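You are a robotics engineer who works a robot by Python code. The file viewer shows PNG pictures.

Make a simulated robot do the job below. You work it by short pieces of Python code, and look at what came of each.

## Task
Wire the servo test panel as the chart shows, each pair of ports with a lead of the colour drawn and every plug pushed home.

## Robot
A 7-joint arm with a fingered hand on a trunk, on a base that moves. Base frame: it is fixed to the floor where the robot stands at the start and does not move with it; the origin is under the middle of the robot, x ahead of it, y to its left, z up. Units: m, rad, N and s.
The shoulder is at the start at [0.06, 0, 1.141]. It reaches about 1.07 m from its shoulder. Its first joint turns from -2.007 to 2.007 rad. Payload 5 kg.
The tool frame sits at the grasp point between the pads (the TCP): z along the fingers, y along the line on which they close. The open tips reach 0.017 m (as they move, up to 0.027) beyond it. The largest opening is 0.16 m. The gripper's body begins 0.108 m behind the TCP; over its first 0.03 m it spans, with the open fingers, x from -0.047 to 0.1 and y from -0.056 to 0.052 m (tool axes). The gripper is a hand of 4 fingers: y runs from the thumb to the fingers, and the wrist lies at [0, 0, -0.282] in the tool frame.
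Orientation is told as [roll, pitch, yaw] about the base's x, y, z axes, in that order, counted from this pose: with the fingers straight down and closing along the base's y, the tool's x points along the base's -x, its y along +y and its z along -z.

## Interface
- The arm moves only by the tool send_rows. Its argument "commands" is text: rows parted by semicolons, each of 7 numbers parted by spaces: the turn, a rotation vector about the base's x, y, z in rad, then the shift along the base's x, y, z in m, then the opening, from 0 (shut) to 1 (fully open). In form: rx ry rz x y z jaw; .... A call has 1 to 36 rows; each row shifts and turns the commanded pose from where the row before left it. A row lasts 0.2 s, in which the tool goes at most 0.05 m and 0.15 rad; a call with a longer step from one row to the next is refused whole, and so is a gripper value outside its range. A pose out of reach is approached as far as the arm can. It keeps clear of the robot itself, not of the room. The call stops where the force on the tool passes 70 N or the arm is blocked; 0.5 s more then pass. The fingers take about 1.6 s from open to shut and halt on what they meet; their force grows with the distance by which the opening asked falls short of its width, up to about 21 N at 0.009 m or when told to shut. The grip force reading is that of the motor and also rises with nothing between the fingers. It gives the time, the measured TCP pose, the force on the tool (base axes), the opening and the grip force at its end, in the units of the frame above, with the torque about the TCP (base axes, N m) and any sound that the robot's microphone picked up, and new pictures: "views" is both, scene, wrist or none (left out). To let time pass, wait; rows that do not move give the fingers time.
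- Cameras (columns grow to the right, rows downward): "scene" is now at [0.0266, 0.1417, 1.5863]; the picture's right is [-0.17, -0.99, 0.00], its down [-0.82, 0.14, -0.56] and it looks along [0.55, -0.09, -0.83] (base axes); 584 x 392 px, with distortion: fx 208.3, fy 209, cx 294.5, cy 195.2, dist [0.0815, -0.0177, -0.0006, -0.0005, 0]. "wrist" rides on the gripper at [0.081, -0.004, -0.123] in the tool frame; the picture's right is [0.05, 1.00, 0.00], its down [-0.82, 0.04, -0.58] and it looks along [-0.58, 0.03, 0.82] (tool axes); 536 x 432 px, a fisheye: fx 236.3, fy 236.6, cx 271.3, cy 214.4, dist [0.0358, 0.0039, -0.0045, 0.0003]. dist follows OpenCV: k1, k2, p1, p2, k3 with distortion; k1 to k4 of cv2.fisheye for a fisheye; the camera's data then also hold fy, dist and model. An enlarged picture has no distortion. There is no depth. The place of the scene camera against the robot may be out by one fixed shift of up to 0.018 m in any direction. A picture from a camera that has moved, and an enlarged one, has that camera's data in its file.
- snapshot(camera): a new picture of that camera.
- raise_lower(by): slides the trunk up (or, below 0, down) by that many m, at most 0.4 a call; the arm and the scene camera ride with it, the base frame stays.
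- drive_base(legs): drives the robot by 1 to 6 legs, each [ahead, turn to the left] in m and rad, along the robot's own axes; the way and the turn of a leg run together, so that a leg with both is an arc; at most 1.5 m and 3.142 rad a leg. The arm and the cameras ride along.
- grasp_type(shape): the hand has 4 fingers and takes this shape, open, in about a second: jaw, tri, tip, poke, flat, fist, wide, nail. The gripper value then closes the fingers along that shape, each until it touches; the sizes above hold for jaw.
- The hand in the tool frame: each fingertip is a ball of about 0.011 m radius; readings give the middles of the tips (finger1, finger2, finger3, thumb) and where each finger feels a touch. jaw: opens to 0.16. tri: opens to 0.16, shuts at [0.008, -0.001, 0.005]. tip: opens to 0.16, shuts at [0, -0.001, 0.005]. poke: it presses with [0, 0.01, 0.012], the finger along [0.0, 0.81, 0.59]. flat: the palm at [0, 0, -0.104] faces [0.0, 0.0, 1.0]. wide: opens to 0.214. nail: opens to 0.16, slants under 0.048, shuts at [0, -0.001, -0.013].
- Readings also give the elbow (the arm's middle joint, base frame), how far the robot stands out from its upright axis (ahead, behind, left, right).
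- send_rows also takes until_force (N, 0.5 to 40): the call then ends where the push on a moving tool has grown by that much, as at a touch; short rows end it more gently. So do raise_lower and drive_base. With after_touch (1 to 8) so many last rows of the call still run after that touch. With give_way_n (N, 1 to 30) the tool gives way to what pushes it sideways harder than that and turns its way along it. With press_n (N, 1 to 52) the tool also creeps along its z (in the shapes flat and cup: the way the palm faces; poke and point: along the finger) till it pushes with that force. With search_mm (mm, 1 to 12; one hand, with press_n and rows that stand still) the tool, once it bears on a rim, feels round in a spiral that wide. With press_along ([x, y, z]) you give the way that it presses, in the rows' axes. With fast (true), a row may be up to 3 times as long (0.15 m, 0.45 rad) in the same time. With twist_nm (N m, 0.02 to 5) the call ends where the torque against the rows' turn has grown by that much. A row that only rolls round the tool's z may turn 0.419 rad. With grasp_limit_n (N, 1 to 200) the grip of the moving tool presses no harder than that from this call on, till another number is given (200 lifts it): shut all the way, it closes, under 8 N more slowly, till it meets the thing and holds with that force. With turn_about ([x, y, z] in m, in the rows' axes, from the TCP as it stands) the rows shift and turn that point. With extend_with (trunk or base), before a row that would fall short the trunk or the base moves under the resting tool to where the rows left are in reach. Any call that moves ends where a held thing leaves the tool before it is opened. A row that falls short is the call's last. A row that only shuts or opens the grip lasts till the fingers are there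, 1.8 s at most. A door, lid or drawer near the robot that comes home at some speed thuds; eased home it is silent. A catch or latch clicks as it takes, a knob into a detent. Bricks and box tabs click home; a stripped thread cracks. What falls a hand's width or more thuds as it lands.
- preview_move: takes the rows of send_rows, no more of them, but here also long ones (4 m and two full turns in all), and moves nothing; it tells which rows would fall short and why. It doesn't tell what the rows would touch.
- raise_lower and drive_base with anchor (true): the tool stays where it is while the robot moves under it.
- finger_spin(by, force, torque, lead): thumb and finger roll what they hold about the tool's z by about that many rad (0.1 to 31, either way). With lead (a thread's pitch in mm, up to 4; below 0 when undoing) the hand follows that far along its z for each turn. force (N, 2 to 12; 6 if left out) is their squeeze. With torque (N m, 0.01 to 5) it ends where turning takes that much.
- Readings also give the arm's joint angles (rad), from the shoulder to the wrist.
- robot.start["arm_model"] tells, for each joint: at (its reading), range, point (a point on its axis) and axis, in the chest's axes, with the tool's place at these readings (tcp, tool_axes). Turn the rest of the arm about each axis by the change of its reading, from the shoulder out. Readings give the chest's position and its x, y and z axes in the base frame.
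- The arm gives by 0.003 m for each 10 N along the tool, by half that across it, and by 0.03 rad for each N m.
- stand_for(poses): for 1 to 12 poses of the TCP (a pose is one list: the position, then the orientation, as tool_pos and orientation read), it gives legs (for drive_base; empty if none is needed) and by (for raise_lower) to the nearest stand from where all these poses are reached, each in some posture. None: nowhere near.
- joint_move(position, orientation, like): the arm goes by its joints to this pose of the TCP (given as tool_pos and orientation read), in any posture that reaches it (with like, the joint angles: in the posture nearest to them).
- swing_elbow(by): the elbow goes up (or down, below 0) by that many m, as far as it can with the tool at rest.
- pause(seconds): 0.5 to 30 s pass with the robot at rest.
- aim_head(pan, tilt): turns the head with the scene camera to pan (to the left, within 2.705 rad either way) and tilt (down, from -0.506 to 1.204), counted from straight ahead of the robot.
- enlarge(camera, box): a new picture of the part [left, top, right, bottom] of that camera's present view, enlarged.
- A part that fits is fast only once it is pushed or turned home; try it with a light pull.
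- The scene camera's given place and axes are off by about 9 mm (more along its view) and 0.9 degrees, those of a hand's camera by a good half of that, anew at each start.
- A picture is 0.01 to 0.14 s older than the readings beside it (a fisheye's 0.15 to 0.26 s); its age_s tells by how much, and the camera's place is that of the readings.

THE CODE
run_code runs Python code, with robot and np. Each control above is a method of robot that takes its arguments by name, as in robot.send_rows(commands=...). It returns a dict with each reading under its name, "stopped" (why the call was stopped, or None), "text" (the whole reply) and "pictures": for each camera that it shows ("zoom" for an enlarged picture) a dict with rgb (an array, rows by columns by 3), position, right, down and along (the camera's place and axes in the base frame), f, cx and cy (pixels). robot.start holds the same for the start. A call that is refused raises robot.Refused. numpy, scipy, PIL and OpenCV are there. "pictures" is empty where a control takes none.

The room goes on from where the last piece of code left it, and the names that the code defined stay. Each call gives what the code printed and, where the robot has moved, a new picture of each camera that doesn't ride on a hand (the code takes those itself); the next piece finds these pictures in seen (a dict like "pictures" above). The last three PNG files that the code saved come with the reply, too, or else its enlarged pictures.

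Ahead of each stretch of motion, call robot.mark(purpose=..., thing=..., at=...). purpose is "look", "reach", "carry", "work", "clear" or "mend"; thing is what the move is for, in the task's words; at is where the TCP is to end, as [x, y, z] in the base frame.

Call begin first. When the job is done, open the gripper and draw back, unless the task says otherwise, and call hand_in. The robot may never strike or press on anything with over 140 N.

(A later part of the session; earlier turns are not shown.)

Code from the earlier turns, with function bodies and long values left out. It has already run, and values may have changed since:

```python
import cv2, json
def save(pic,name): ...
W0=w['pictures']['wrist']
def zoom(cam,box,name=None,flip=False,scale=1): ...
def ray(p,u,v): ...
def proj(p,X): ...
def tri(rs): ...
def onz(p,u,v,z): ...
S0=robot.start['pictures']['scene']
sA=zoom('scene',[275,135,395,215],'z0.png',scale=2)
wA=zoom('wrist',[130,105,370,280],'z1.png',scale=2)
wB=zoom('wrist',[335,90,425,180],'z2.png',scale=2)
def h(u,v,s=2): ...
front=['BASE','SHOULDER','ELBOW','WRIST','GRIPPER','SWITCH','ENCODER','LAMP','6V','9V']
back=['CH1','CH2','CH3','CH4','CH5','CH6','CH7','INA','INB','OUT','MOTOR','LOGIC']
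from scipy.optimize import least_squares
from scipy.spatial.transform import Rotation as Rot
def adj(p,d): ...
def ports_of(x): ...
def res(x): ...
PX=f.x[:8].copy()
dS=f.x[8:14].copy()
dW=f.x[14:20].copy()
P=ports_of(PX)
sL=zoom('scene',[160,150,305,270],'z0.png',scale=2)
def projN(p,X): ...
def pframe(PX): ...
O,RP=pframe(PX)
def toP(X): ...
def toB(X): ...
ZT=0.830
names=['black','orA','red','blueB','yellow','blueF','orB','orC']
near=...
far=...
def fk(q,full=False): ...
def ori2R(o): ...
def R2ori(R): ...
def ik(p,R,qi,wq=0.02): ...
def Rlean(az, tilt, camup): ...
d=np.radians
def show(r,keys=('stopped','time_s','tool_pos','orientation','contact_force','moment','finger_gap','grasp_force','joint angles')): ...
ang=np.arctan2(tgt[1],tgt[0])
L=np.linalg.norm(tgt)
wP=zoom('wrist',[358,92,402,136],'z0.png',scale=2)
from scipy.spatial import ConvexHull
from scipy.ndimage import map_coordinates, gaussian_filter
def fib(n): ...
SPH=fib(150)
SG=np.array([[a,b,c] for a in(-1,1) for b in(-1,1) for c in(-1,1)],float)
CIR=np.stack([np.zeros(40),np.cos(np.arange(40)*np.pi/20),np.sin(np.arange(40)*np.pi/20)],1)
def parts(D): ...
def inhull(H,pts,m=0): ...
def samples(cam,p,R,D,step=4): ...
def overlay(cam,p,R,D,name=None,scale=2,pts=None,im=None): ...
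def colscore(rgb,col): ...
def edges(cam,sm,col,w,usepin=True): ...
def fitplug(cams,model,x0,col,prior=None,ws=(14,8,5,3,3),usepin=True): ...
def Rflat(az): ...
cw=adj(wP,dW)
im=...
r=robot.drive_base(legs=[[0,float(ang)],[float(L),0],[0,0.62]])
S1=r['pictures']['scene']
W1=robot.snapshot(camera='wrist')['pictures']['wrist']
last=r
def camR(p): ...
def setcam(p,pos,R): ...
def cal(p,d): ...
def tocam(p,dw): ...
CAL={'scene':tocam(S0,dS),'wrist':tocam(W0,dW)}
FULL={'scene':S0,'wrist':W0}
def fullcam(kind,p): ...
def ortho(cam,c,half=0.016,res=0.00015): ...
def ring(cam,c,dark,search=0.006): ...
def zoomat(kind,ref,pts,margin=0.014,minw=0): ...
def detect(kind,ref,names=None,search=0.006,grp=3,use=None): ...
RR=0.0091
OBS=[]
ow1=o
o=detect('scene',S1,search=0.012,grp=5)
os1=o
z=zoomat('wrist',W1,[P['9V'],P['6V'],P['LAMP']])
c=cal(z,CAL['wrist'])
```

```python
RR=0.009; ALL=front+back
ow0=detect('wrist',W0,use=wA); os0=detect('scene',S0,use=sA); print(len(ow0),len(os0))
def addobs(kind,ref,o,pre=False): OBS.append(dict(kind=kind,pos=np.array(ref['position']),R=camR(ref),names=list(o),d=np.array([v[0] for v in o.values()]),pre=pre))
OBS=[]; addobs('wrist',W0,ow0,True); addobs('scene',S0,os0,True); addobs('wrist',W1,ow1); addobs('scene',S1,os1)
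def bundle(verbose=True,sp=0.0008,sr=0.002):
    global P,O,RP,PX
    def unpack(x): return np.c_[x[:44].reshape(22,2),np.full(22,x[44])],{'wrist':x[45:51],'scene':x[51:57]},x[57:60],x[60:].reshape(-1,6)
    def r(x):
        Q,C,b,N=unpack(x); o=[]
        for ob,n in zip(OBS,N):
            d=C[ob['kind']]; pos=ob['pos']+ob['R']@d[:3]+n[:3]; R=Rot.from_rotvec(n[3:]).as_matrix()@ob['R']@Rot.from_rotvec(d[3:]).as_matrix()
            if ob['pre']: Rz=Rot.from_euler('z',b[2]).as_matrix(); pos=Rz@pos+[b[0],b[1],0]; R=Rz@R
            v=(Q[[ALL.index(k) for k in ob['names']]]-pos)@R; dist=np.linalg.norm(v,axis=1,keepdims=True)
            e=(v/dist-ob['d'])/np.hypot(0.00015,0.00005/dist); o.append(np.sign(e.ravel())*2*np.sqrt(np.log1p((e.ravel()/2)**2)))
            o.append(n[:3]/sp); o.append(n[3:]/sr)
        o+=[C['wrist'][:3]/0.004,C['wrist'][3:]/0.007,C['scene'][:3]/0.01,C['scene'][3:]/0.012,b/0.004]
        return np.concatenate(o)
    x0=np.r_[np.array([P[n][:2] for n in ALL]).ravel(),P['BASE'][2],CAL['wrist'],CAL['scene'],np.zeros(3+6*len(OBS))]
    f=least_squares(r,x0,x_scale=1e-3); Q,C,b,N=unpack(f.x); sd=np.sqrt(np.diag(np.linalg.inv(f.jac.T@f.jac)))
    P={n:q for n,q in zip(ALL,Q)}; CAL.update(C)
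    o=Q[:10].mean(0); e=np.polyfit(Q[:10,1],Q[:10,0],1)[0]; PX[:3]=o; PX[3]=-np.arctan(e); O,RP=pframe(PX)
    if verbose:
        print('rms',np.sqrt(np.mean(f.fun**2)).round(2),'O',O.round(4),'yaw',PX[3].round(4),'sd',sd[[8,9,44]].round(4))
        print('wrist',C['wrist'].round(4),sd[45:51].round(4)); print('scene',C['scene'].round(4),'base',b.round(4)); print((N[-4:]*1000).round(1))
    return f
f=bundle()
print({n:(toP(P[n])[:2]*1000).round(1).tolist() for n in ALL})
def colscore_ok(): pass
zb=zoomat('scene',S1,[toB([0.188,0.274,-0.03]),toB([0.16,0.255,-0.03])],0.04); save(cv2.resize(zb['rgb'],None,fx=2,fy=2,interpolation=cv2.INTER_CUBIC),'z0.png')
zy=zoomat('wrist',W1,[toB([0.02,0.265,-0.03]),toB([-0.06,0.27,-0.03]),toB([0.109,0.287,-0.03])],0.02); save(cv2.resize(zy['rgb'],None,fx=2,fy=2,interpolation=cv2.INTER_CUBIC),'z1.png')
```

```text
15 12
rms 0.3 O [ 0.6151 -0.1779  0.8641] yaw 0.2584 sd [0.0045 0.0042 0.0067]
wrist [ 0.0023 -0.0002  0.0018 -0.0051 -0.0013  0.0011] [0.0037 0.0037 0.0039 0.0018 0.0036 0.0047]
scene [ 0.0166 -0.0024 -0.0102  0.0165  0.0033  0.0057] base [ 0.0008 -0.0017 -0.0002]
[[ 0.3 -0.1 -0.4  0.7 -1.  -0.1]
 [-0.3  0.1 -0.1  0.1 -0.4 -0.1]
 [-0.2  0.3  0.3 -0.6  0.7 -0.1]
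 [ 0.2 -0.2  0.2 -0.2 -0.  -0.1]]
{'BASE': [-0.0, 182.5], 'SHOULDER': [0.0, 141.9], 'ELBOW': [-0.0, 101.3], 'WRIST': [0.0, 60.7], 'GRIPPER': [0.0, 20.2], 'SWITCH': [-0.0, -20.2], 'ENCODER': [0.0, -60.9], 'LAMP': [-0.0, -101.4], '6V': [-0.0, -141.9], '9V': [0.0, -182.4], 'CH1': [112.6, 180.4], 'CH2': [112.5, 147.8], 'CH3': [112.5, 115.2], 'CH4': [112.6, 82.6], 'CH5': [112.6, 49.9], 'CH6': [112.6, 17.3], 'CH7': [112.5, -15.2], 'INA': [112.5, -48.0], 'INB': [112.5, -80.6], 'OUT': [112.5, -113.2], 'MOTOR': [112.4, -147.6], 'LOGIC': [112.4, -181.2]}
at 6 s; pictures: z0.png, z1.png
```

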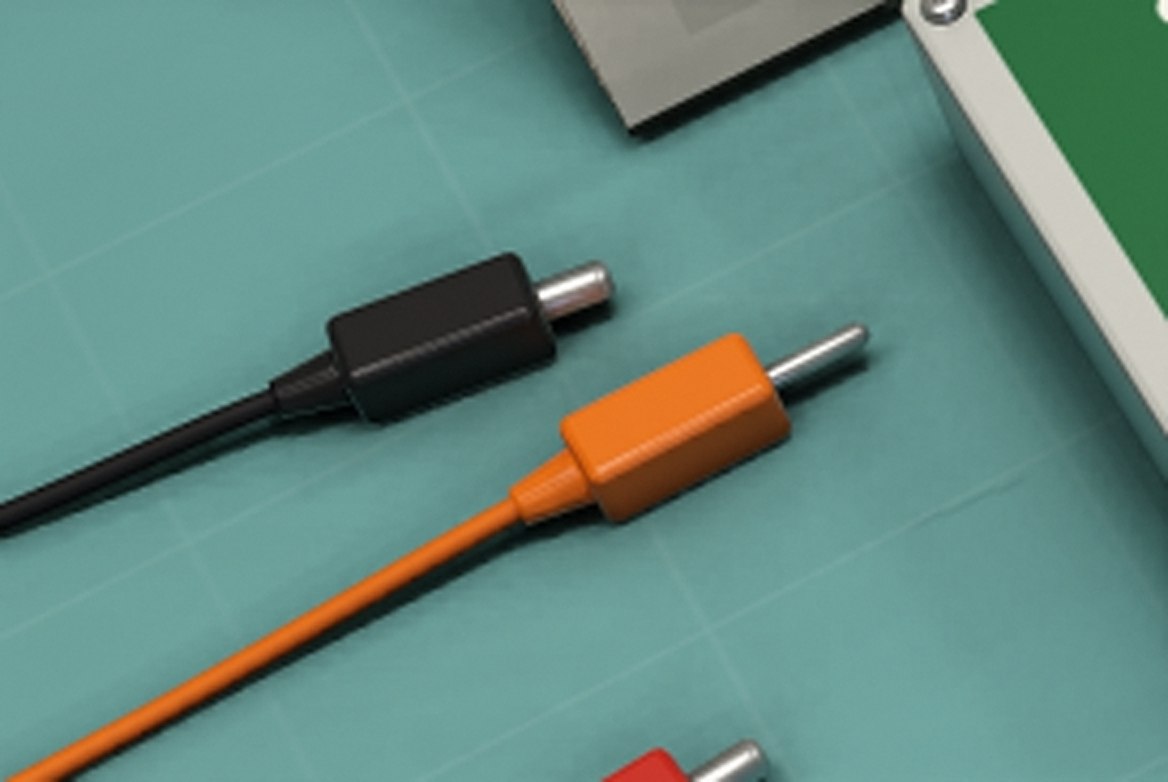

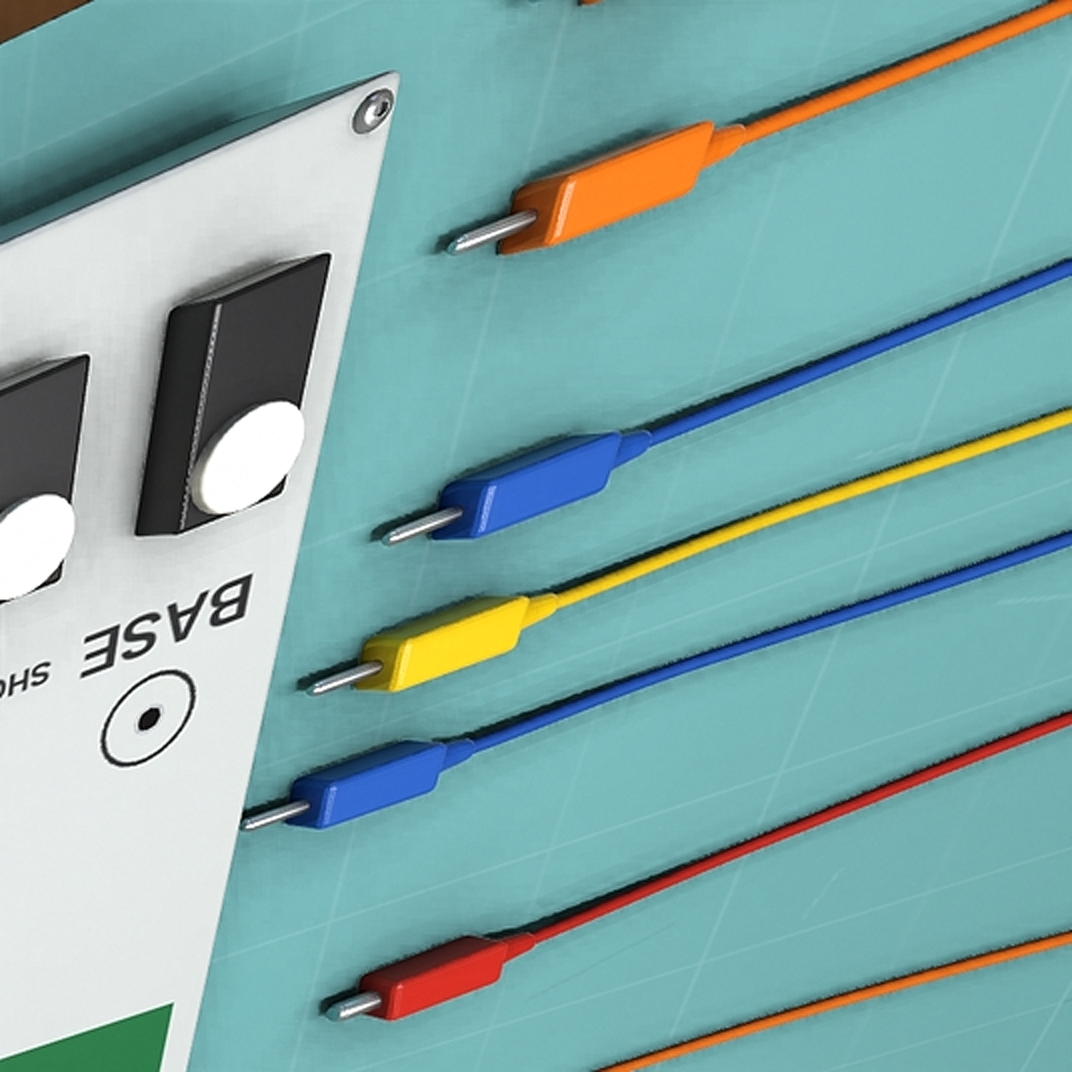

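```python
DJ=[0.013,0.006,0.006,0.0018,0.014,0.00175,0.0016]; DB=[0.013,0.006,0.006,0.0018,0.0095,0.00275,0.0015]
cols={'black':'black','orA':'orange','red':'red','blueB':'blue','yellow':'yellow','blueF':'blue','orB':'orange','orC':'orange'}
def dims(col): return DB if col in('black','red') else DJ
cS=cal(sL,CAL['scene']); NEAR={}; FAR={}
for n,a,b in zip(names,near,far):
    for DD,q in ((NEAR,a),(FAR,b)):
        c=onz(cS,*h(*q[0]),O[2]-0.031)+[0.0008,-0.0017,0]; t=onz(cS,*h(*q[1]),O[2]-0.031)+[0.0008,-0.0017,0]; DD[n]=(c,np.arctan2(*(t-c)[1::-1]))
ims=[]
for n in ['orB','blueF','yellow','blueB','red']:
    c,az=NEAR[n]; cams=[cal(zoomat(k,rf,c,0.03),CAL[k]) for k,rf in(('scene',S1),('wrist',W1))]
    mdl=lambda x:(x[:3],Rflat(x[3]),dims(cols[n]))
    x,E,f=fitplug(cams,mdl,[*c,az],cols[n],ws=(20,12,8,5,3,3)); NEAR[n]=(x[:3],x[3])
    print(n,toP(x[:3]).round(4),np.degrees(x[3]-PX[3]).round(1),np.std(f.fun).round(2))
for n in ['black','orA']:
    c,az=NEAR[n]; cams=[cal(zb,CAL['scene'])]
    mdl=lambda x:(np.array([x[0],x[1],NEAR['red'][0][2]]),Rflat(x[2]),[x[3],x[4],x[4],0.0018,x[5],x[6],0.0015])
    D=dims(cols[n]); x,E,f=fitplug(cams,mdl,[*c[:2],az,D[0],D[1],D[4],D[5]],cols[n],ws=(20,12,8,5,3,3)); NEAR[n]=(mdl(x)[0],x[2])
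    print(n,toP(mdl(x)[0]).round(4),np.degrees(x[2]-PX[3]).round(1),x[3:].round(4),np.std(f.fun).round(2))
    im=overlay(cams[0],*mdl(x),pts=[q for _,q in E[0]],im=None if n=='black' else im)
save(im,'z0.png')
print('chart foot',toP(onz(cams[0],*h(632,130),NEAR['red'][0][2]-0.004)))
```

```text
orB [-0.0617  0.2797 -0.0329] -91.8 0.33
blueF [-0.0092  0.2785 -0.0309] -90.0 0.61
yellow [ 0.0196  0.2694 -0.0304] -90.1 0.64
blueB [ 0.0483  0.2605 -0.0306] -90.0 0.62
red [ 0.11    0.2905 -0.0303] -85.6 0.71
black [ 0.1906  0.2773 -0.0303] -97.2 [0.0127 0.0062 0.0095 0.0026] 0.35
orA [ 0.1616  0.2575 -0.0303] -88.6 [0.0128 0.006  0.0136 0.0004] 0.41
chart foot [ 0.21078985  0.243341   -0.03433346]
at 6 s; pictures: z0.png
```

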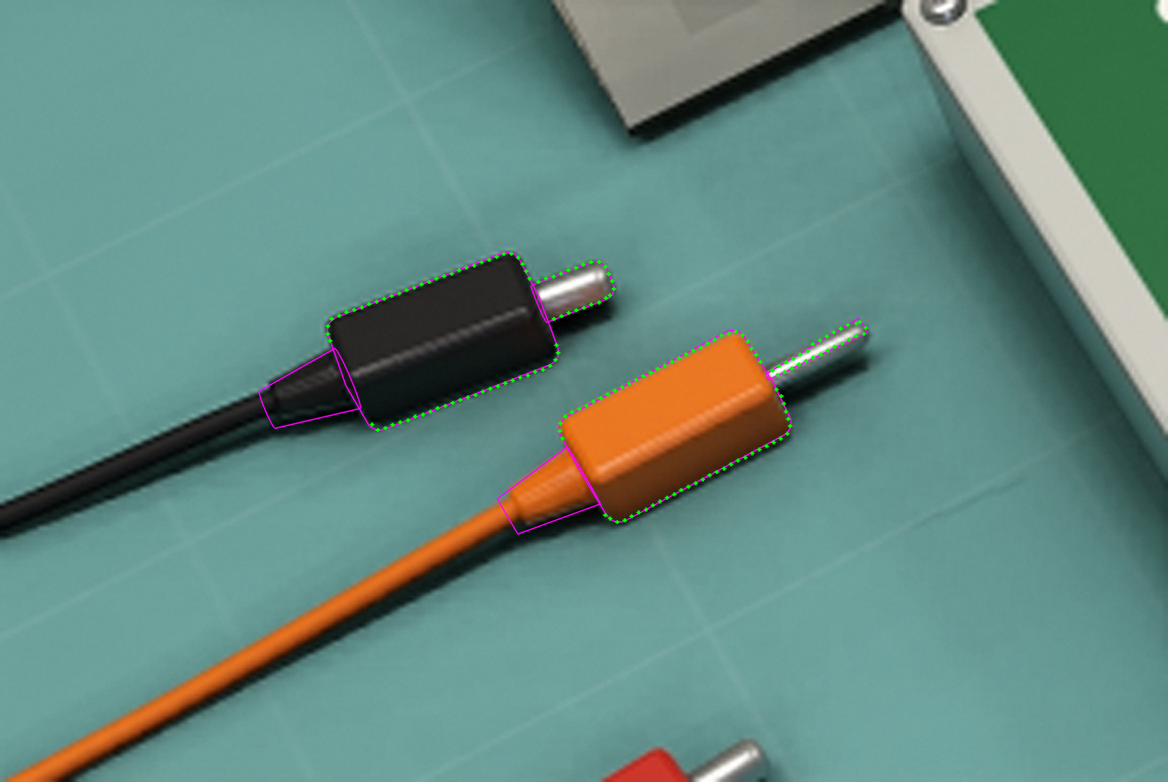

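```python
from scipy.interpolate import PchipInterpolator, CubicSpline
from scipy.spatial.transform import Slerp
JAW=1.0; LOG=[]
def pose(r=None):
    r=r or last; return np.array(r['tool_pos']),ori2R(r['orientation'])
def rows_for(wps,vs=0.035,ws=0.12,start=None,ease=True,jaw0=None):
    # wps: (pos, R or None, jaw or None) in the base frame
    p0,R0=start or pose(); ps=[p0]; Rs=[R0]; js=[JAW if jaw0 is None else jaw0]
    for p,R,j in wps: ps.append(np.array(p,float)); Rs.append(Rs[-1] if R is None else R); js.append(js[-1] if j is None else j)
    T=[0]
    for i in range(1,len(ps)): T.append(T[-1]+max(np.linalg.norm(ps[i]-ps[i-1])/vs,Rot.from_matrix(Rs[i]@Rs[i-1].T).magnitude()/ws,1e-3))
    T=np.array(T); cs=PchipInterpolator(T,np.array(ps)) if len(T)>2 else (lambda t:ps[0]+np.outer(t/T[-1],ps[1]-ps[0])); sl=Slerp(T,Rot.from_matrix(np.array(Rs)))
    n=max(1,int(np.ceil(T[-1]))+(2 if ease and T[-1]>1.5 else 0))
    while True:
        wv=np.ones(n)
        if ease and n>=4: wv[0]=wv[-1]=0.35; wv[1]=wv[-2]=0.75
        t=np.clip(np.r_[0,np.cumsum(wv)]/wv.sum()*T[-1],0,T[-1]); X=cs(t); Q=sl(t); J=np.interp(t,T,js)
        dX=np.diff(X,axis=0); dR=(Q[1:]*Q[:-1].inv()).as_rotvec()
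        if np.linalg.norm(dX,axis=1).max()<=min(0.049,vs*1.35) and np.linalg.norm(dR,axis=1).max()<=0.148: break
        n+=1
    return np.c_[dR,dX,J[1:]]
def fmt(rows): return '; '.join(' '.join(f'{a:.6f}' for a in r) for r in rows)
def send(rows,quiet=False,**kw):
    global last,JAW
    rows=np.array(rows,float)
    for i in range(0,len(rows),36):
        r=robot.send_rows(commands=fmt(rows[i:i+36]),**kw); last=r; JAW=float(rows[i:i+36][-1][6]); LOG.append({k:v for k,v in r.items() if k!='pictures'})
        if r['stopped']: break
    if not quiet: rep(r)
    return r
def rep(r):
    p,R=pose(r); Rp=RP.T@R
    print('stop:',r['stopped'],'| t',r['time_s'],'TCP(panel)',toP(p).round(4),'F(panel)',(np.array(r['contact_force'])@RP).round(1),'M',(np.array(r['moment'])@RP).round(2),'gap',r['finger_gap'],'grip',r['grasp_force'],'q',np.round(r['joint angles'],2))
    known=('time_s','tool_pos','orientation','contact_force','moment','finger_gap','grasp_force','shape','fingertips','joint angles','elbow','trunk travel','robot x','stands out','chest','head pan')
    ex=[l for l in r['text'].split('\n') if not l.startswith(known)]
    if ex: print('  ',' | '.join(ex))
def prev(rows):
    r=robot.preview_move(commands=fmt(rows[:36])); print(r['text'][:600])
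def RB(az,t,up): return RP@Rlean(d(az),d(t),up)
rows=rows_for([(toB([0.02,0.17,0.18]),RB(60,25,0),0.5),(toB([0.12,0.335,0.11]),RB(85,42,0),0.2),(toB([0.195,0.33,0.045]),RB(85,45,0),0.125)])
print(len(rows)); prev(rows)
```

```text
26
every row is in reach
fingertips at the last pose, as now bent (base frame): [[0.837, 0.244, 0.898], [0.809, 0.202, 0.905], [0.844, 0.202, 0.941], [0.629, 0.172, 0.906]]
at 6 s; pictures: scene
```

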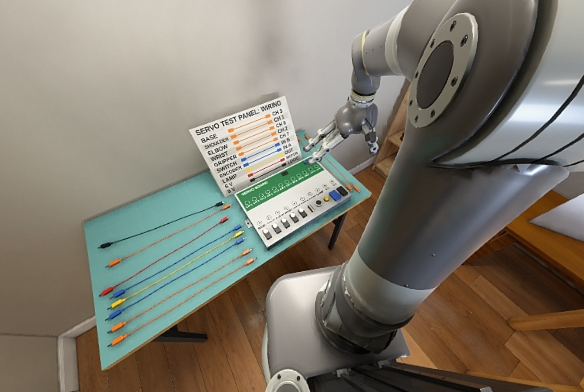

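```python
robot.mark(purpose='reach',thing='black lead, first plug',at=toB([0.191,0.285,-0.02]).tolist())
tp,tR=toB([0.195,0.33,0.045]),RB(85,45,0)
rows=rows_for([(toB([0.02,0.17,0.18]),RB(108,28,0),0.5),(toB([0.12,0.33,0.11]),RB(90,41,0),0.2),(tp,tR,0.125)])
r=send(rows); print(r['fingertips']); p,R=pose(); print('err',(p-tp).round(4),Rot.from_matrix(R@tR.T).as_rotvec().round(4))
def snap(name='w0.png',kind='wrist'):
    q=robot.snapshot(camera=kind)['pictures'][kind]
    if name: save(cv2.resize(q['rgb'],None,fx=2,fy=2,interpolation=cv2.INTER_CUBIC),name)
    return q
W=snap(); print('cam in tool',((W['position']-p)@R).round(4),Rot.from_matrix(R.T@camR(W)).as_rotvec().round(4))
for Wk,rr in ((W0,robot.start),):
    p_,R_=pose(rr); print('cam in tool',((Wk['position']-p_)@R_).round(4),Rot.from_matrix(R_.T@camR(Wk)).as_rotvec().round(4))
```

```text
stop: None | t 10.7 TCP(panel) [0.1959 0.3286 0.0423] F(panel) [ 0.5 -0.7  0.5] M [ 0.   -0.03  0.01] gap 0.0203 grip 0.1 q [-0.77  1.15  0.41  1.   -1.63  2.08  0.23]
   joints allow a turn about the tool's z of: [2.793, -3.142]
[[0.03, 0.1227, -0.0129], [0.0001, 0.0149, 0.0037], [-0.03, 0.1211, -0.013], [0.0012, -0.0207, 0.0025]]
err [ 0.0012 -0.0011 -0.0027] [0.0035 0.0056 0.0007]
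cam in tool [ 0.0799 -0.0043 -0.1234] [-0.493  -0.4672  1.4661]
cam in tool [ 0.0808 -0.0017 -0.1253] [-0.4898 -0.4669  1.47  ]
at 11 s; pictures: scene, w0.png
```

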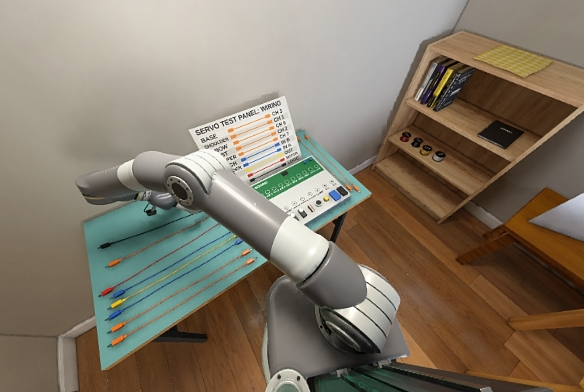

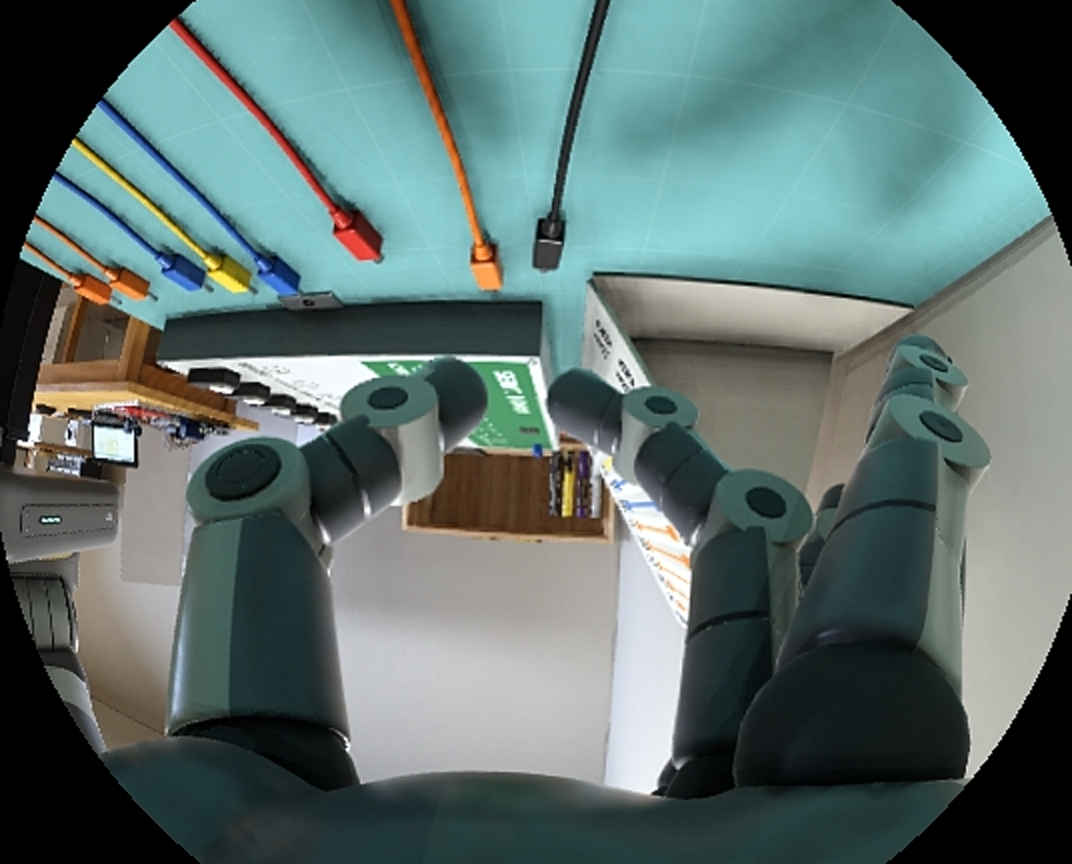

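```python
CT=np.array([0.081,-0.004,-0.123]); CRt=Rot.from_rotvec([-0.4914,-0.467,1.468]).as_matrix()
def toolfromcam(Wp): R=camR(Wp)@CRt.T; return Wp['position']-R@CT,R
z=zoom('wrist',[200,100,340,240]); c=cal(z,CAL['wrist']); im=cv2.resize(c['rgb'],None,fx=2,fy=2,interpolation=cv2.INTER_CUBIC).copy()
pc,Rc=toolfromcam(W); print(toP(pc),toP(p))
def ball(im,c,X,r=0.011,scale=2):
    u=projN(c,X+SPH*r); cv2.polylines(im,[np.round(((u[ConvexHull(u).vertices]+.5)*scale-.5)*16).astype(np.int32)],True,(255,255,0),1,cv2.LINE_AA,4)
for t in r['fingertips']: ball(im,c,pc+Rc@np.array(t))
overlay(c,NEAR['black'][0],Rflat(NEAR['black'][1]),DB,im=im); overlay(c,NEAR['orA'][0],Rflat(NEAR['orA'][1]),DJ,im=im); save(im,'z0.png')
z=zoom('wrist',[410,140,520,250]); c=cal(z,CAL['wrist']); im=cv2.resize(c['rgb'],None,fx=2,fy=2,interpolation=cv2.INTER_CUBIC).copy()
for t in r['fingertips']: ball(im,c,pc+Rc@np.array(t))
save(im,'z1.png')
print(r['text'])
```

```text
[0.19578666 0.32808621 0.04354924] [0.19589127 0.32861336 0.04231785]
time_s: 10.7
tool_pos: [0.7205, 0.1899, 0.9064]
orientation: [-0.007, -0.781, -1.394]
contact_force: [0.7, -0.5, 0.5]
moment: [0.01, -0.03, 0.01]
finger_gap: 0.0203
grasp_force: 0.1
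shape: tip
fingertips: [[0.03, 0.1227, -0.0129], [0.0001, 0.0149, 0.0037], [-0.03, 0.1211, -0.013], [0.0012, -0.0207, 0.0025]]
joint angles: [-0.773, 1.152, 0.41, 0.997, -1.632, 2.084, 0.227]
elbow: [0.4793, 0.0901, 1.2657]
joints allow a turn about the tool's z of: [2.793, -3.142]
trunk travel left (down, up): [-0.75, 0.24]
robot x, y, heading: [0.1254, -0.1274, -0.156]
stands out: [0.67, 0.302, 0.659, 0.345]
chest position: [0.1291, -0.1273, 1.1411]
chest axes: [[0.9873, -0.1589, 0.0], [0.1589, 0.9873, -0.0002], [0.0, 0.0002, 1.0]]
head pan, tilt: [-0.171, 0.983]
at 11 s; pictures: z0.png, z1.png
```

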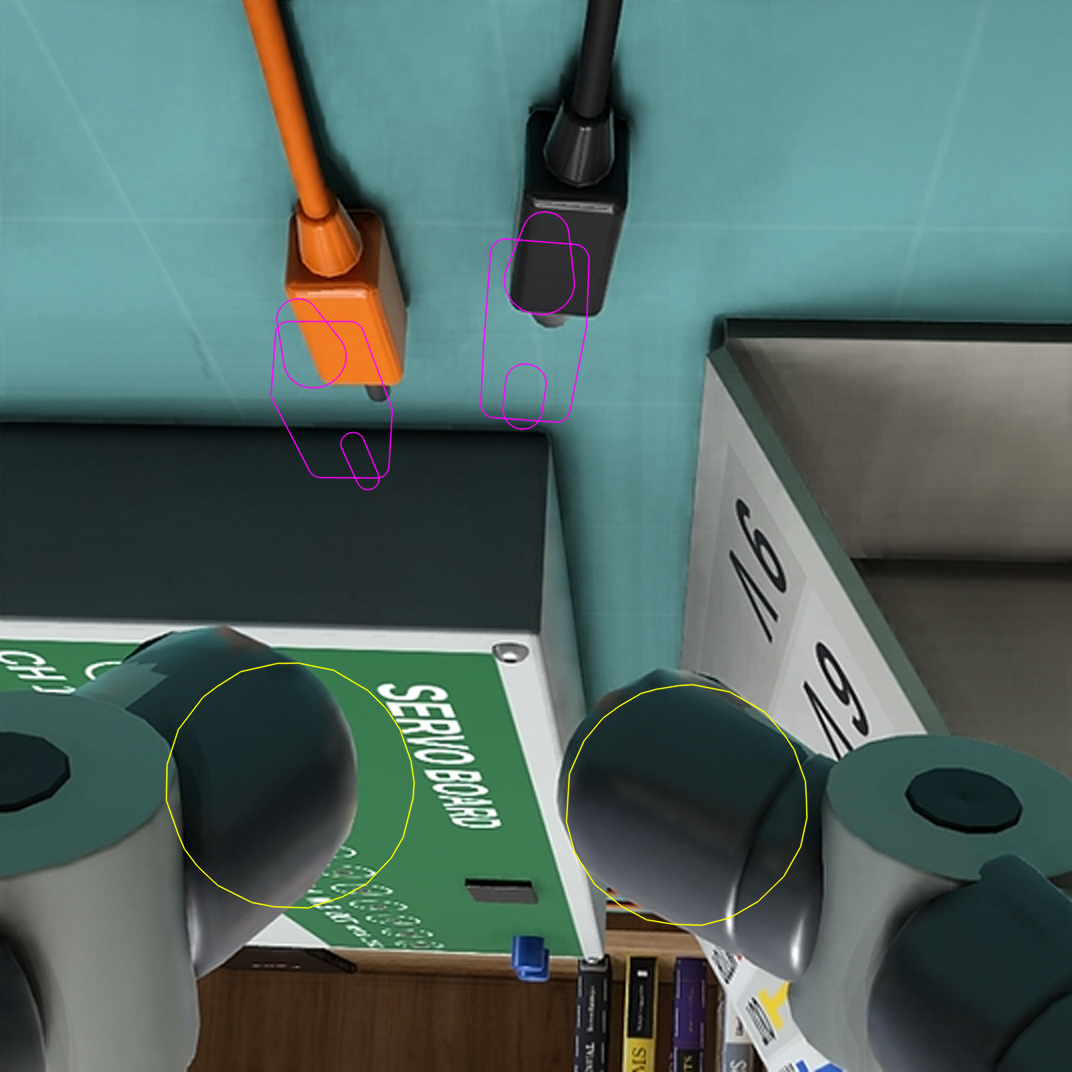

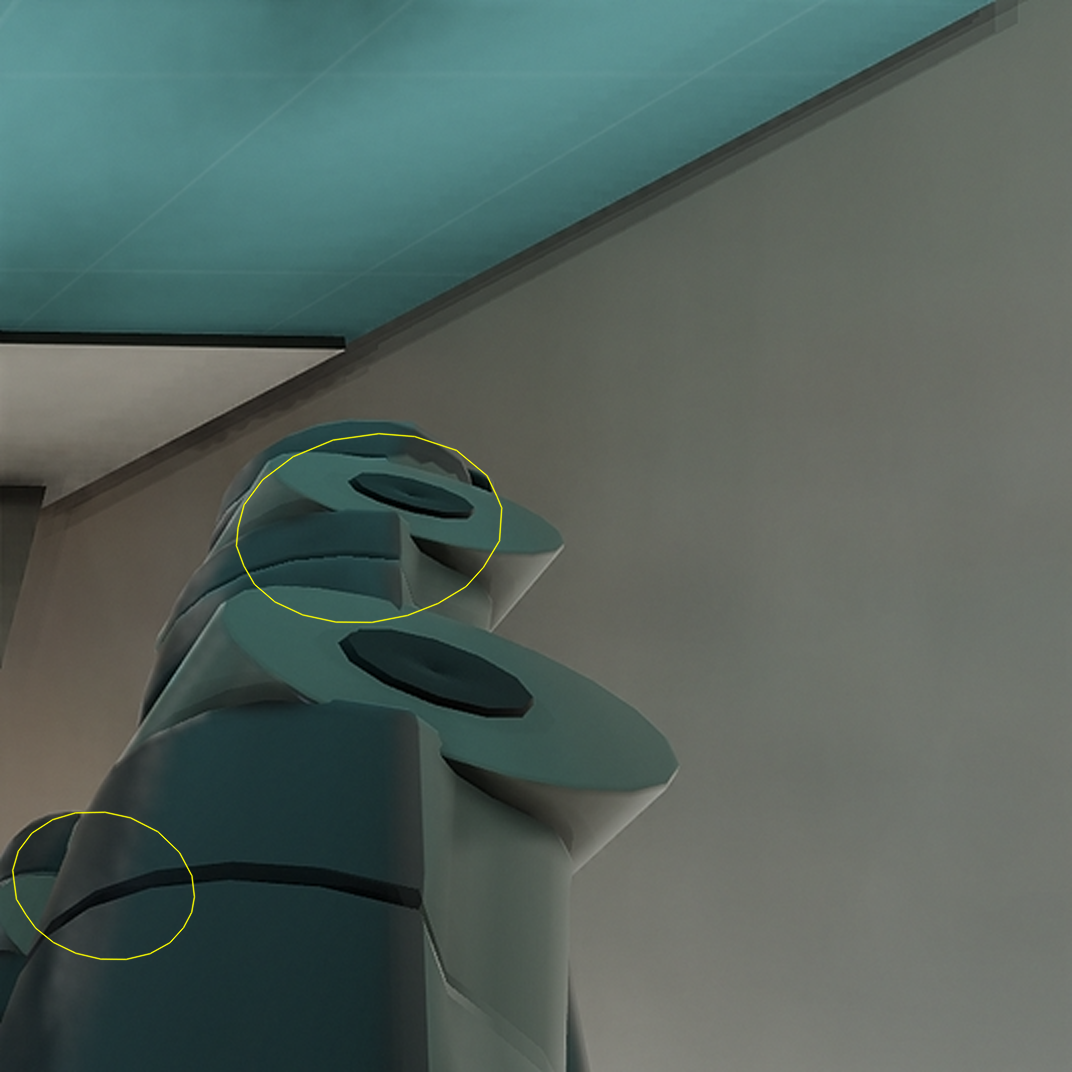

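```python
def fitflat(cam,c,az,col,ws=(20,12,8,5,3,3),z=None,usepin=True):
    z=c[2] if z is None else z
    mdl=lambda x:(np.array([x[0],x[1],z]),Rflat(x[2]),dims(col))
    x,E,f=fitplug([cam],mdl,[c[0],c[1],az],col,ws=ws,usepin=usepin); return mdl(x)[0],x[2],E[0],np.sqrt(np.mean(f.fun**2))
def dirto(cam,X): v=(X-cam['position'])@camR(cam); return v/np.linalg.norm(v)
def tile(ims,n=4,s=268):
    ims=[cv2.resize(i,(s,int(s*i.shape[0]/i.shape[1])),interpolation=cv2.INTER_AREA) for i in ims]; H=max(i.shape[0] for i in ims)
    ims=[np.pad(i,((0,H-i.shape[0]),(0,0),(0,0))) for i in ims]
    while len(ims)%n: ims.append(ims[0]*0)
    return np.vstack([np.hstack(ims[i:i+n]) for i in range(0,len(ims),n)])
ZP=NEAR['red'][0][2]
W2=W; px={'black':(549,241),'orA':(486,265),'red':(356,234),'blueB':(278,274),'yellow':(229,272),'blueF':(182,271),'orB':(129,282),'orC':(91,288)}
fc=cal(fullcam('wrist',W2),CAL['wrist']); PO={'W2':{}}; ims=[]
for n,q in px.items():
    c=onz(fc,*h(*q),ZP-0.008); cam=cal(zoomat('wrist',W2,c,0.022),CAL['wrist'])
    c,az,E,e=fitflat(cam,c,NEAR[n][1],cols[n],ws=(30,20,12,8,5,3),usepin=False); PO['W2'][n]=dirto(cam,c); print(n,toP(c).round(4),np.degrees(az-PX[3]).round(1),len(E),round(e,2))
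    ims.append(overlay(cam,c,Rflat(az),dims(cols[n]),scale=1,pts=[q for _,q in E]))
for key,zz,kind,ns in [('W1',zy,'wrist',['orB','blueF','yellow','blueB','red']),('S1',zb,'scene',['black','orA']),('S0',sL,'scene',names),('W0',wB,'wrist',['orC','orB','blueF','yellow','blueB'])]:
    PO[key]={}; cam=cal(zz,CAL[kind])
    for n in ns:
        c,az,E,e=fitflat(cam,np.r_[NEAR[n][0][:2],ZP],NEAR[n][1],cols[n],ws=(6,5,3,2,2) if key=='S0' else (12,8,5,3,3),usepin=False); PO[key][n]=dirto(cam,c); print(key,n,toP(c).round(4),np.degrees(az-PX[3]).round(1),len(E),round(e,2))
save(tile(ims),'z0.png')
```

```text
black [ 0.1952  0.2906 -0.0383] -97.9 103 0.68
orA [ 0.1655  0.2705 -0.0383] -90.3 131 0.59
red [ 0.1123  0.3035 -0.0383] -85.9 162 0.75
blueB [ 0.0513  0.2741 -0.0383] -90.4 153 0.56
yellow [ 0.0227  0.2829 -0.0383] -89.9 176 0.58
blueF [-0.0057  0.2923 -0.0383] -90.0 174 0.57
orB [-0.0584  0.2911 -0.0383] -89.8 163 0.7
orC [-0.0954  0.2944 -0.0383] -90.6 149 0.54
W1 orB [-0.0622  0.2774 -0.0303] -92.7 56 0.55
W1 blueF [-0.0093  0.2783 -0.0303] -90.3 46 0.27
W1 yellow [ 0.0196  0.2695 -0.0303] -90.6 42 0.27
W1 blueB [ 0.0481  0.2605 -0.0303] -90.2 38 0.21
W1 red [ 0.11    0.2906 -0.0303] -86.0 34 0.37
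S1 black [ 0.1905  0.2776 -0.0303] -98.2 61 0.6
S1 orA [ 0.1616  0.2576 -0.0303] -89.9 65 0.29
Traceback (most recent call last):
  File "code20", line 22, in <module>
    c,az,E,e=fitflat(cam,np.r_[NEAR[n][0][:2],ZP],NEAR[n][1],cols[n],ws=(6,5,3,2,2) if key=='S0' else (12,8,5,3,3),usepin=False); PO[key][n]=dirto(cam,c); print(key,n,toP(c).round(4),np.degrees(az-PX[3]).round(1),len(E),round(e,2))
             ~~~~~~~^^^^^^^^^^^^^^^^^^^^^^^^^^^^^^^^^^^^^^^^^^^^^^^^^^^^^^^^^^^^^^^^^^^^^^^^^^^^^^^^^^^^^^^^^^^^^^^^^^^^^^^^^^^^
  File "code20", line 5, in fitflat
    x,E,f=fitplug([cam],mdl,[c[0],c[1],az],col,ws=ws,usepin=usepin); return mdl(x)[0],x[2],E[0],np.sqrt(np.mean(f.fun**2))
          ~~~~~~~^^^^^^^^^^^^^^^^^^^^^^^^^^^^^^^^^^^^^^^^^^^^^^^^^^
  File "code12", line 75, in fitplug
    f=least_squares(r,x,x_scale='jac'); x=f.x
  File "code12", line 73, in r
    o=np.concatenate(o); c_=max(0.7,w/4); o=np.sign(o)*c_*np.sqrt(np.log1p((o/c_)**2))
ValueError: need at least one array to concatenate
at 11 s; pictures: 066_zoom.png, 067_zoom.png, 068_zoom.png
```

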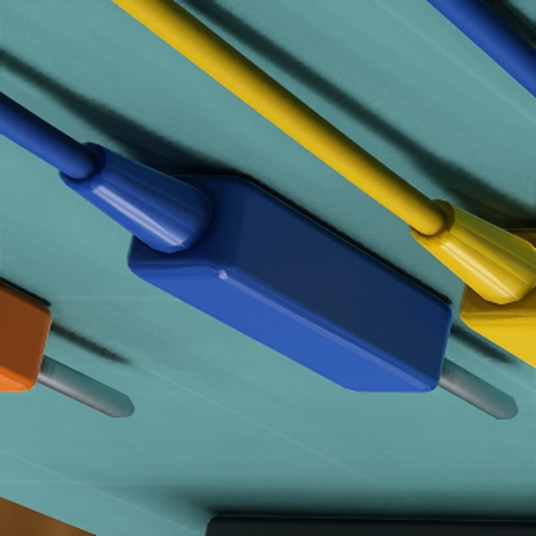

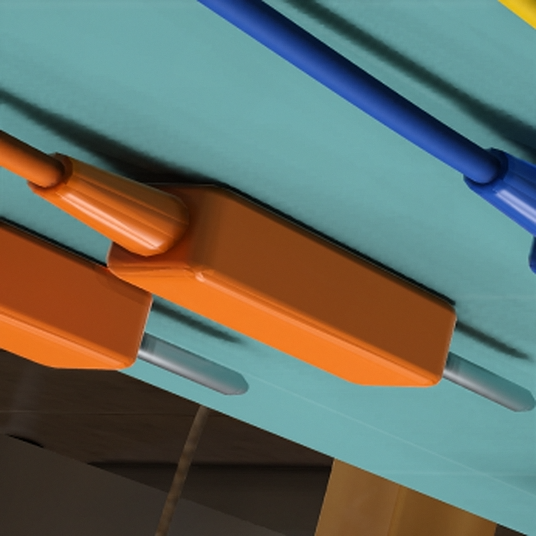

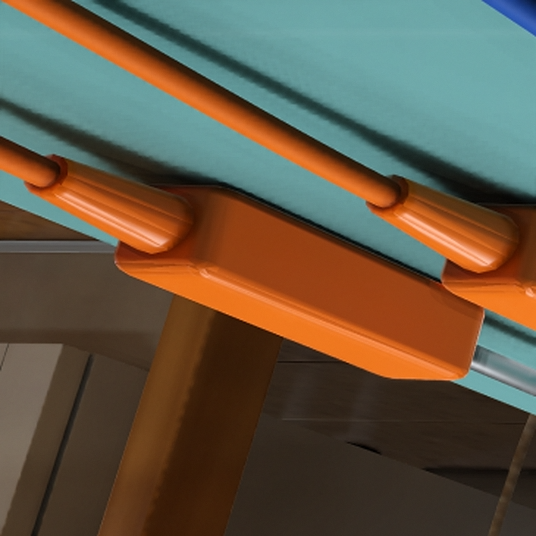

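```python
PO.pop('S0',None); PO['W0']={}; cam=cal(wB,CAL['wrist'])
for n in ['orC','orB','blueF','yellow','blueB']:
    c,az,E,e=fitflat(cam,np.r_[NEAR[n][0][:2],ZP],NEAR[n][1],cols[n],ws=(12,8,5,3,3),usepin=False); PO['W0'][n]=dirto(cam,c); print(n,toP(c).round(4),len(E),round(e,2))
OBS[0]['pl']=PO['W0']; OBS[2]['pl']=PO['W1']; OBS[3]['pl']=PO['S1']
o=detect('wrist',W2,search=0.008,names=['CH1','CH2','BASE','SHOULDER']); print(list(o))
OBS.append(dict(kind='wrist',pos=np.array(W2['position']),R=camR(W2),names=[],d=np.zeros((0,3)),pre=False,pl=PO['W2']))
PL={n:np.r_[NEAR[n][0][:2],ZP] for n in names}
def bundle(verbose=True,sp=0.0008,sr=0.002):
    global P,O,RP,PX,ZP,PL
    def unpack(x): return np.c_[x[:44].reshape(22,2),np.full(22,x[44])],{'wrist':x[45:51],'scene':x[51:57]},x[57:60],np.c_[x[60:76].reshape(8,2),np.full(8,x[76])],x[77:].reshape(-1,6)
    def rob(e): e=e.ravel(); return np.sign(e)*2*np.sqrt(np.log1p((e/2)**2))
    def r(x,robust=True):
        Q,C,b,G,N=unpack(x); o=[]; g=rob if robust else np.ravel
        for ob,n in zip(OBS,N):
            d=C[ob['kind']]; pos=ob['pos']+ob['R']@d[:3]+n[:3]; R=Rot.from_rotvec(n[3:]).as_matrix()@ob['R']@Rot.from_rotvec(d[3:]).as_matrix()
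            if ob['pre']: Rz=Rot.from_euler('z',b[2]).as_matrix(); pos=Rz@pos+[b[0],b[1],0]; R=Rz@R
            if len(ob['names']):
                v=(Q[[ALL.index(k) for k in ob['names']]]-pos)@R; dist=np.linalg.norm(v,axis=1,keepdims=True)
                o.append(g((v/dist-ob['d'])/np.hypot(0.00015,0.00008/dist)))
            if ob.get('pl'):
                v=(G[[names.index(k) for k in ob['pl']]]-pos)@R; dist=np.linalg.norm(v,axis=1,keepdims=True)
                o.append(g((v/dist-np.array(list(ob['pl'].values())))/np.hypot(0.0003,0.00015/dist)))
            o.append(n[:3]/sp); o.append(n[3:]/sr)
        o+=[C['wrist'][:3]/0.004,C['wrist'][3:]/0.007,C['scene'][:3]/0.01,C['scene'][3:]/0.012,b/0.004]
        return np.concatenate(o)
    x0=np.r_[np.array([P[n][:2] for n in ALL]).ravel(),P['BASE'][2],CAL['wrist'],CAL['scene'],np.zeros(3),np.array([PL[n][:2] for n in names]).ravel(),ZP,np.zeros(6*len(OBS))]
    f=least_squares(r,x0,x_scale=1e-3,args=(False,)); f=least_squares(r,f.x,x_scale=1e-3); Q,C,b,G,N=unpack(f.x); sd=np.sqrt(np.diag(np.linalg.pinv(f.jac.T@f.jac)))
    P={n:q for n,q in zip(ALL,Q)}; CAL.update(C); PL={n:q for n,q in zip(names,G)}; ZP=G[0,2]
    o=Q[:10].mean(0); e=np.polyfit(Q[:10,1],Q[:10,0],1)[0]; PX[:3]=o; PX[3]=-np.arctan(e); O,RP=pframe(PX)
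    if verbose:
        print('rms',np.sqrt(np.mean(f.fun**2)).round(2),'O',O.round(4),'yaw',PX[3].round(4),'ZP',ZP.round(4),'sd',sd[[8,9,44,76]].round(4))
        print('wrist',C['wrist'].round(4),sd[45:51].round(4)); print('scene',C['scene'].round(4),'base',b.round(4)); print((N[-6:]*1000).round(1))
    return f
f=bundle()
print({n:(toP(P[n])[:2]*1000).round(1).tolist() for n in ['BASE','9V','CH1','LOGIC']}); print({n:(toP(PL[n])*1000).round(1).tolist() for n in names})
save(tile(ims),'z0.png')
```

```text
orC [-0.1013  0.2825 -0.0303] 47 0.26
orB [-0.0634  0.2791 -0.0303] 44 0.29
blueF [-0.0105  0.2802 -0.0303] 39 0.26
yellow [ 0.0184  0.2712 -0.0303] 38 0.24
blueB [ 0.0468  0.2622 -0.0303] 32 0.26
[]
rms 0.31 O [ 0.619  -0.1736  0.8558] yaw 0.2657 ZP 0.8259 sd [0.0024 0.0018 0.0032 0.0033]
wrist [ 0.0041  0.0008  0.0053 -0.0057  0.0016 -0.0045] [0.0024 0.0031 0.0029 0.0018 0.0024 0.0022]
scene [ 0.0147  0.0007 -0.0163  0.017  -0.0007  0.0001] base [-0.0019 -0.0001  0.0003]
[[ 0.2 -0.1 -0.6  1.2 -0.8  0.3]
 [-0.3  0.1 -0.1  0.1 -0.3 -0.2]
 [-0.1  0.3  0.4 -0.1  0.9  0.7]
 [ 0.1 -0.2  0.1 -0.2 -0.2  0.2]
 [ 0.1 -0.   0.1 -0.6  0.2 -1.2]]
{'BASE': [-0.0, 185.5], '9V': [0.0, -185.3], 'CH1': [114.4, 183.3], 'LOGIC': [114.3, -184.2]}
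{'black': [193.8, 281.6, -30.0], 'orA': [163.9, 261.3, -30.0], 'red': [110.5, 294.4, -30.0], 'blueB': [48.1, 264.1, -30.0], 'yellow': [19.1, 273.1, -30.0], 'blueF': [-10.1, 282.2, -30.0], 'orB': [-63.8, 281.1, -30.0], 'orC': [-102.1, 284.4, -30.0]}
at 11 s; pictures: z0.png
```

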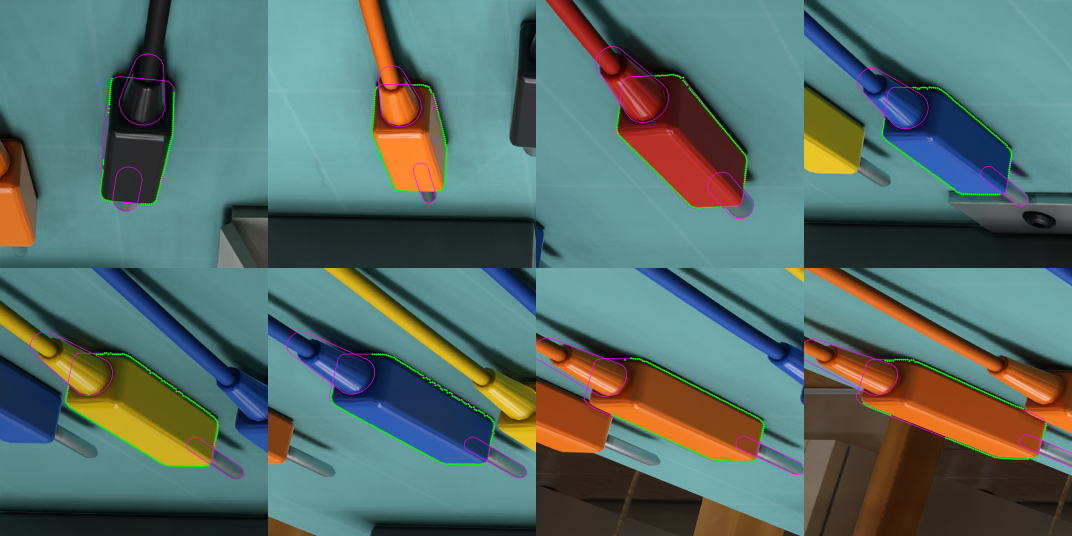

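```python
z=zoom('wrist',[215,160,305,250]); c=cal(z,CAL['wrist']); im=cv2.resize(c['rgb'],None,fx=2,fy=2,interpolation=cv2.INTER_CUBIC).copy()
for t in ([0,0.020,0.006],[0,-0.022,0.004]): ball(im,c,pc+Rc@np.array(t))
save(im,'z0.png'); zt=z
print('cam true in tool',(CT+CRt@CAL['wrist'][:3]).round(4), c['f'])
```

```text
cam true in tool [ 0.0775  0.0003 -0.1191] 1366.4
at 11 s; pictures: z0.png
```

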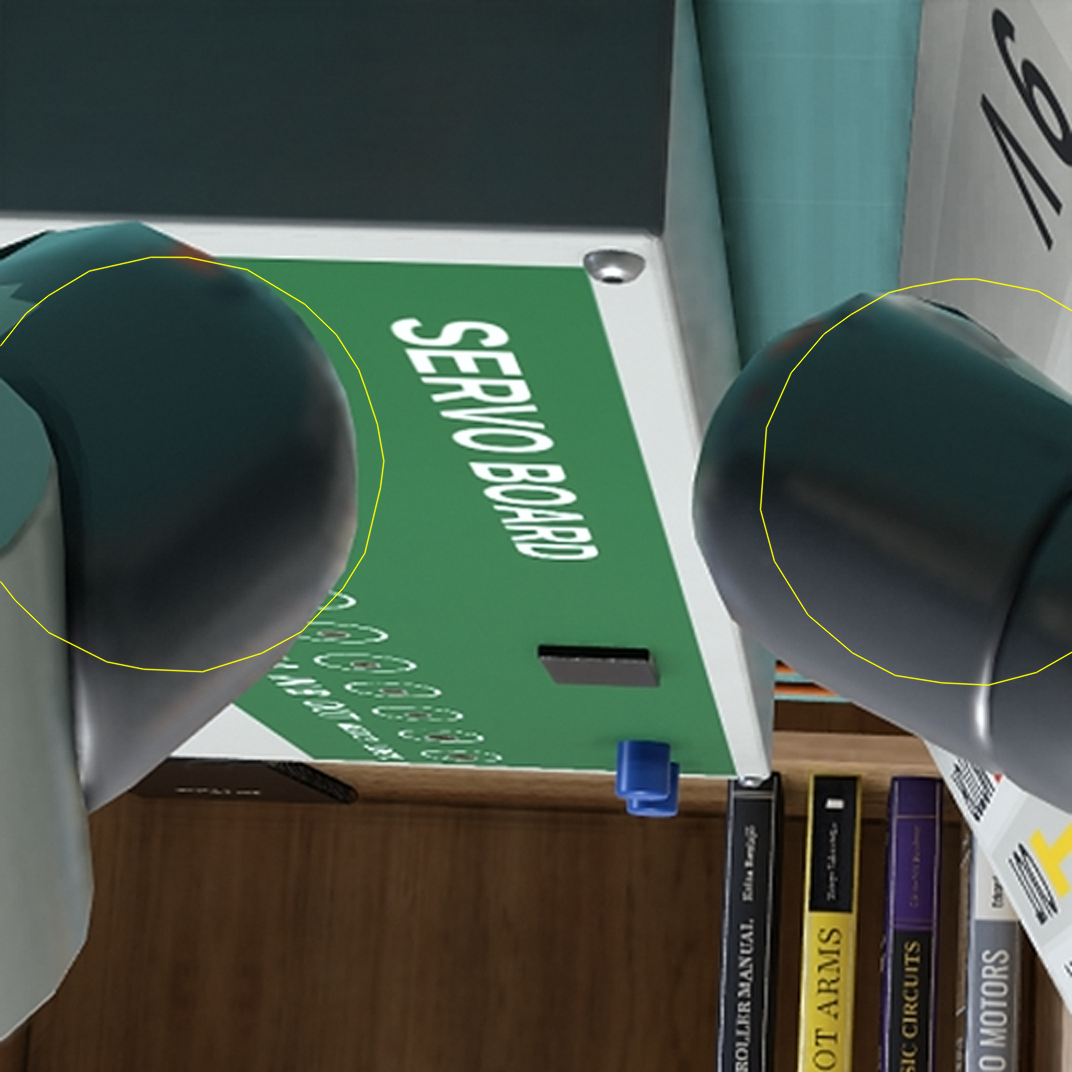

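```python
PIN=np.array([0,-0.0035,0.005]); CAMLOG=[]
def pose(r=None):
    if r is not None: return np.array(r['tool_pos']),ori2R(r['orientation'])
    global W
    W=robot.snapshot(camera='wrist')['pictures']['wrist']; return toolfromcam(W)
_rep=rep
def graspR(az_pin,t,camup,skew,roll):
    # base frame; skew>0 puts the finger's side toward the plug's tail; roll>0 raises the finger's side
    a=np.array([np.cos(az_pin),np.sin(az_pin),0]); R=Rlean(az_pin+np.pi,d(t),camup)
    ax=np.cross(R[:,1],-a); R=Rot.from_rotvec(ax*d(skew)).as_matrix()@R
    ax=np.cross(R[:,1],[0,0,1.]); return Rot.from_rotvec(ax*d(roll)).as_matrix()@R
TIPS=np.array([[0.03,0.123,-0.014],[0,0.0165,0.006],[-0.03,0.123,-0.014],[0,-0.0235,0.004],[0.1,0.0,-0.108],[-0.047,0,-0.108]])
az=PX[3]+d(-98); a=np.array([np.cos(az),np.sin(az),0])
GR=graspR(az,45,0,8,4); gp=PL['black']-a*0.006+[0,0,0.0055]; GP=gp-GR@PIN
print((toP(TIPS@GR.T+GP)*1000).round(1))
rows=rows_for([(GP+[0,0,0.02]-a*0.008,GR,0.125)],vs=0.02); r=send(rows)
def view(name='z0.png',box=[200,130,330,260],plugs=(),balls=False):
    z=zoom('wrist',box); c=cal(z,CAL['wrist']); im=cv2.resize(c['rgb'],None,fx=2,fy=2,interpolation=cv2.INTER_CUBIC).copy()
    for p_,R_,D_ in plugs: overlay(c,p_,R_,D_,im=im)
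    save(im,name); return c
pc,Rc=pose(); print('err',(pc-(GP+[0,0,0.02]-a*0.008)).round(4),Rot.from_matrix(Rc@GR.T).as_rotvec().round(4))
c=view(plugs=[(PL['black'],Rflat(az),DB),(PL['orA'],Rflat(PX[3]+d(-90.3)),DJ)]); snap()
```

```text
[[321.4 322.2 -23.4]
 [214.7 286.8 -23.8]
 [318.4 279.7  18.9]
 [174.7 288.2 -25.2]
 [197.5 438.1 -15. ]
 [190.3 334.2  88.6]]
stop: None | t 12.0 TCP(panel) [0.1983 0.3003 0.0006] F(panel) [-0.3 -0.2  0.6] M [ 0.02 -0.01  0.  ] gap 0.0204 grip 0.1 q [-0.7   1.16  0.47  1.18 -1.68  1.87  0.46]
   joints allow a turn about the tool's z of: [2.618, -3.316]
err [-0.0022  0.0026  0.0015] [-0.0018 -0.0039 -0.0049]
at 12 s; pictures: scene, z0.png, w0.png
```

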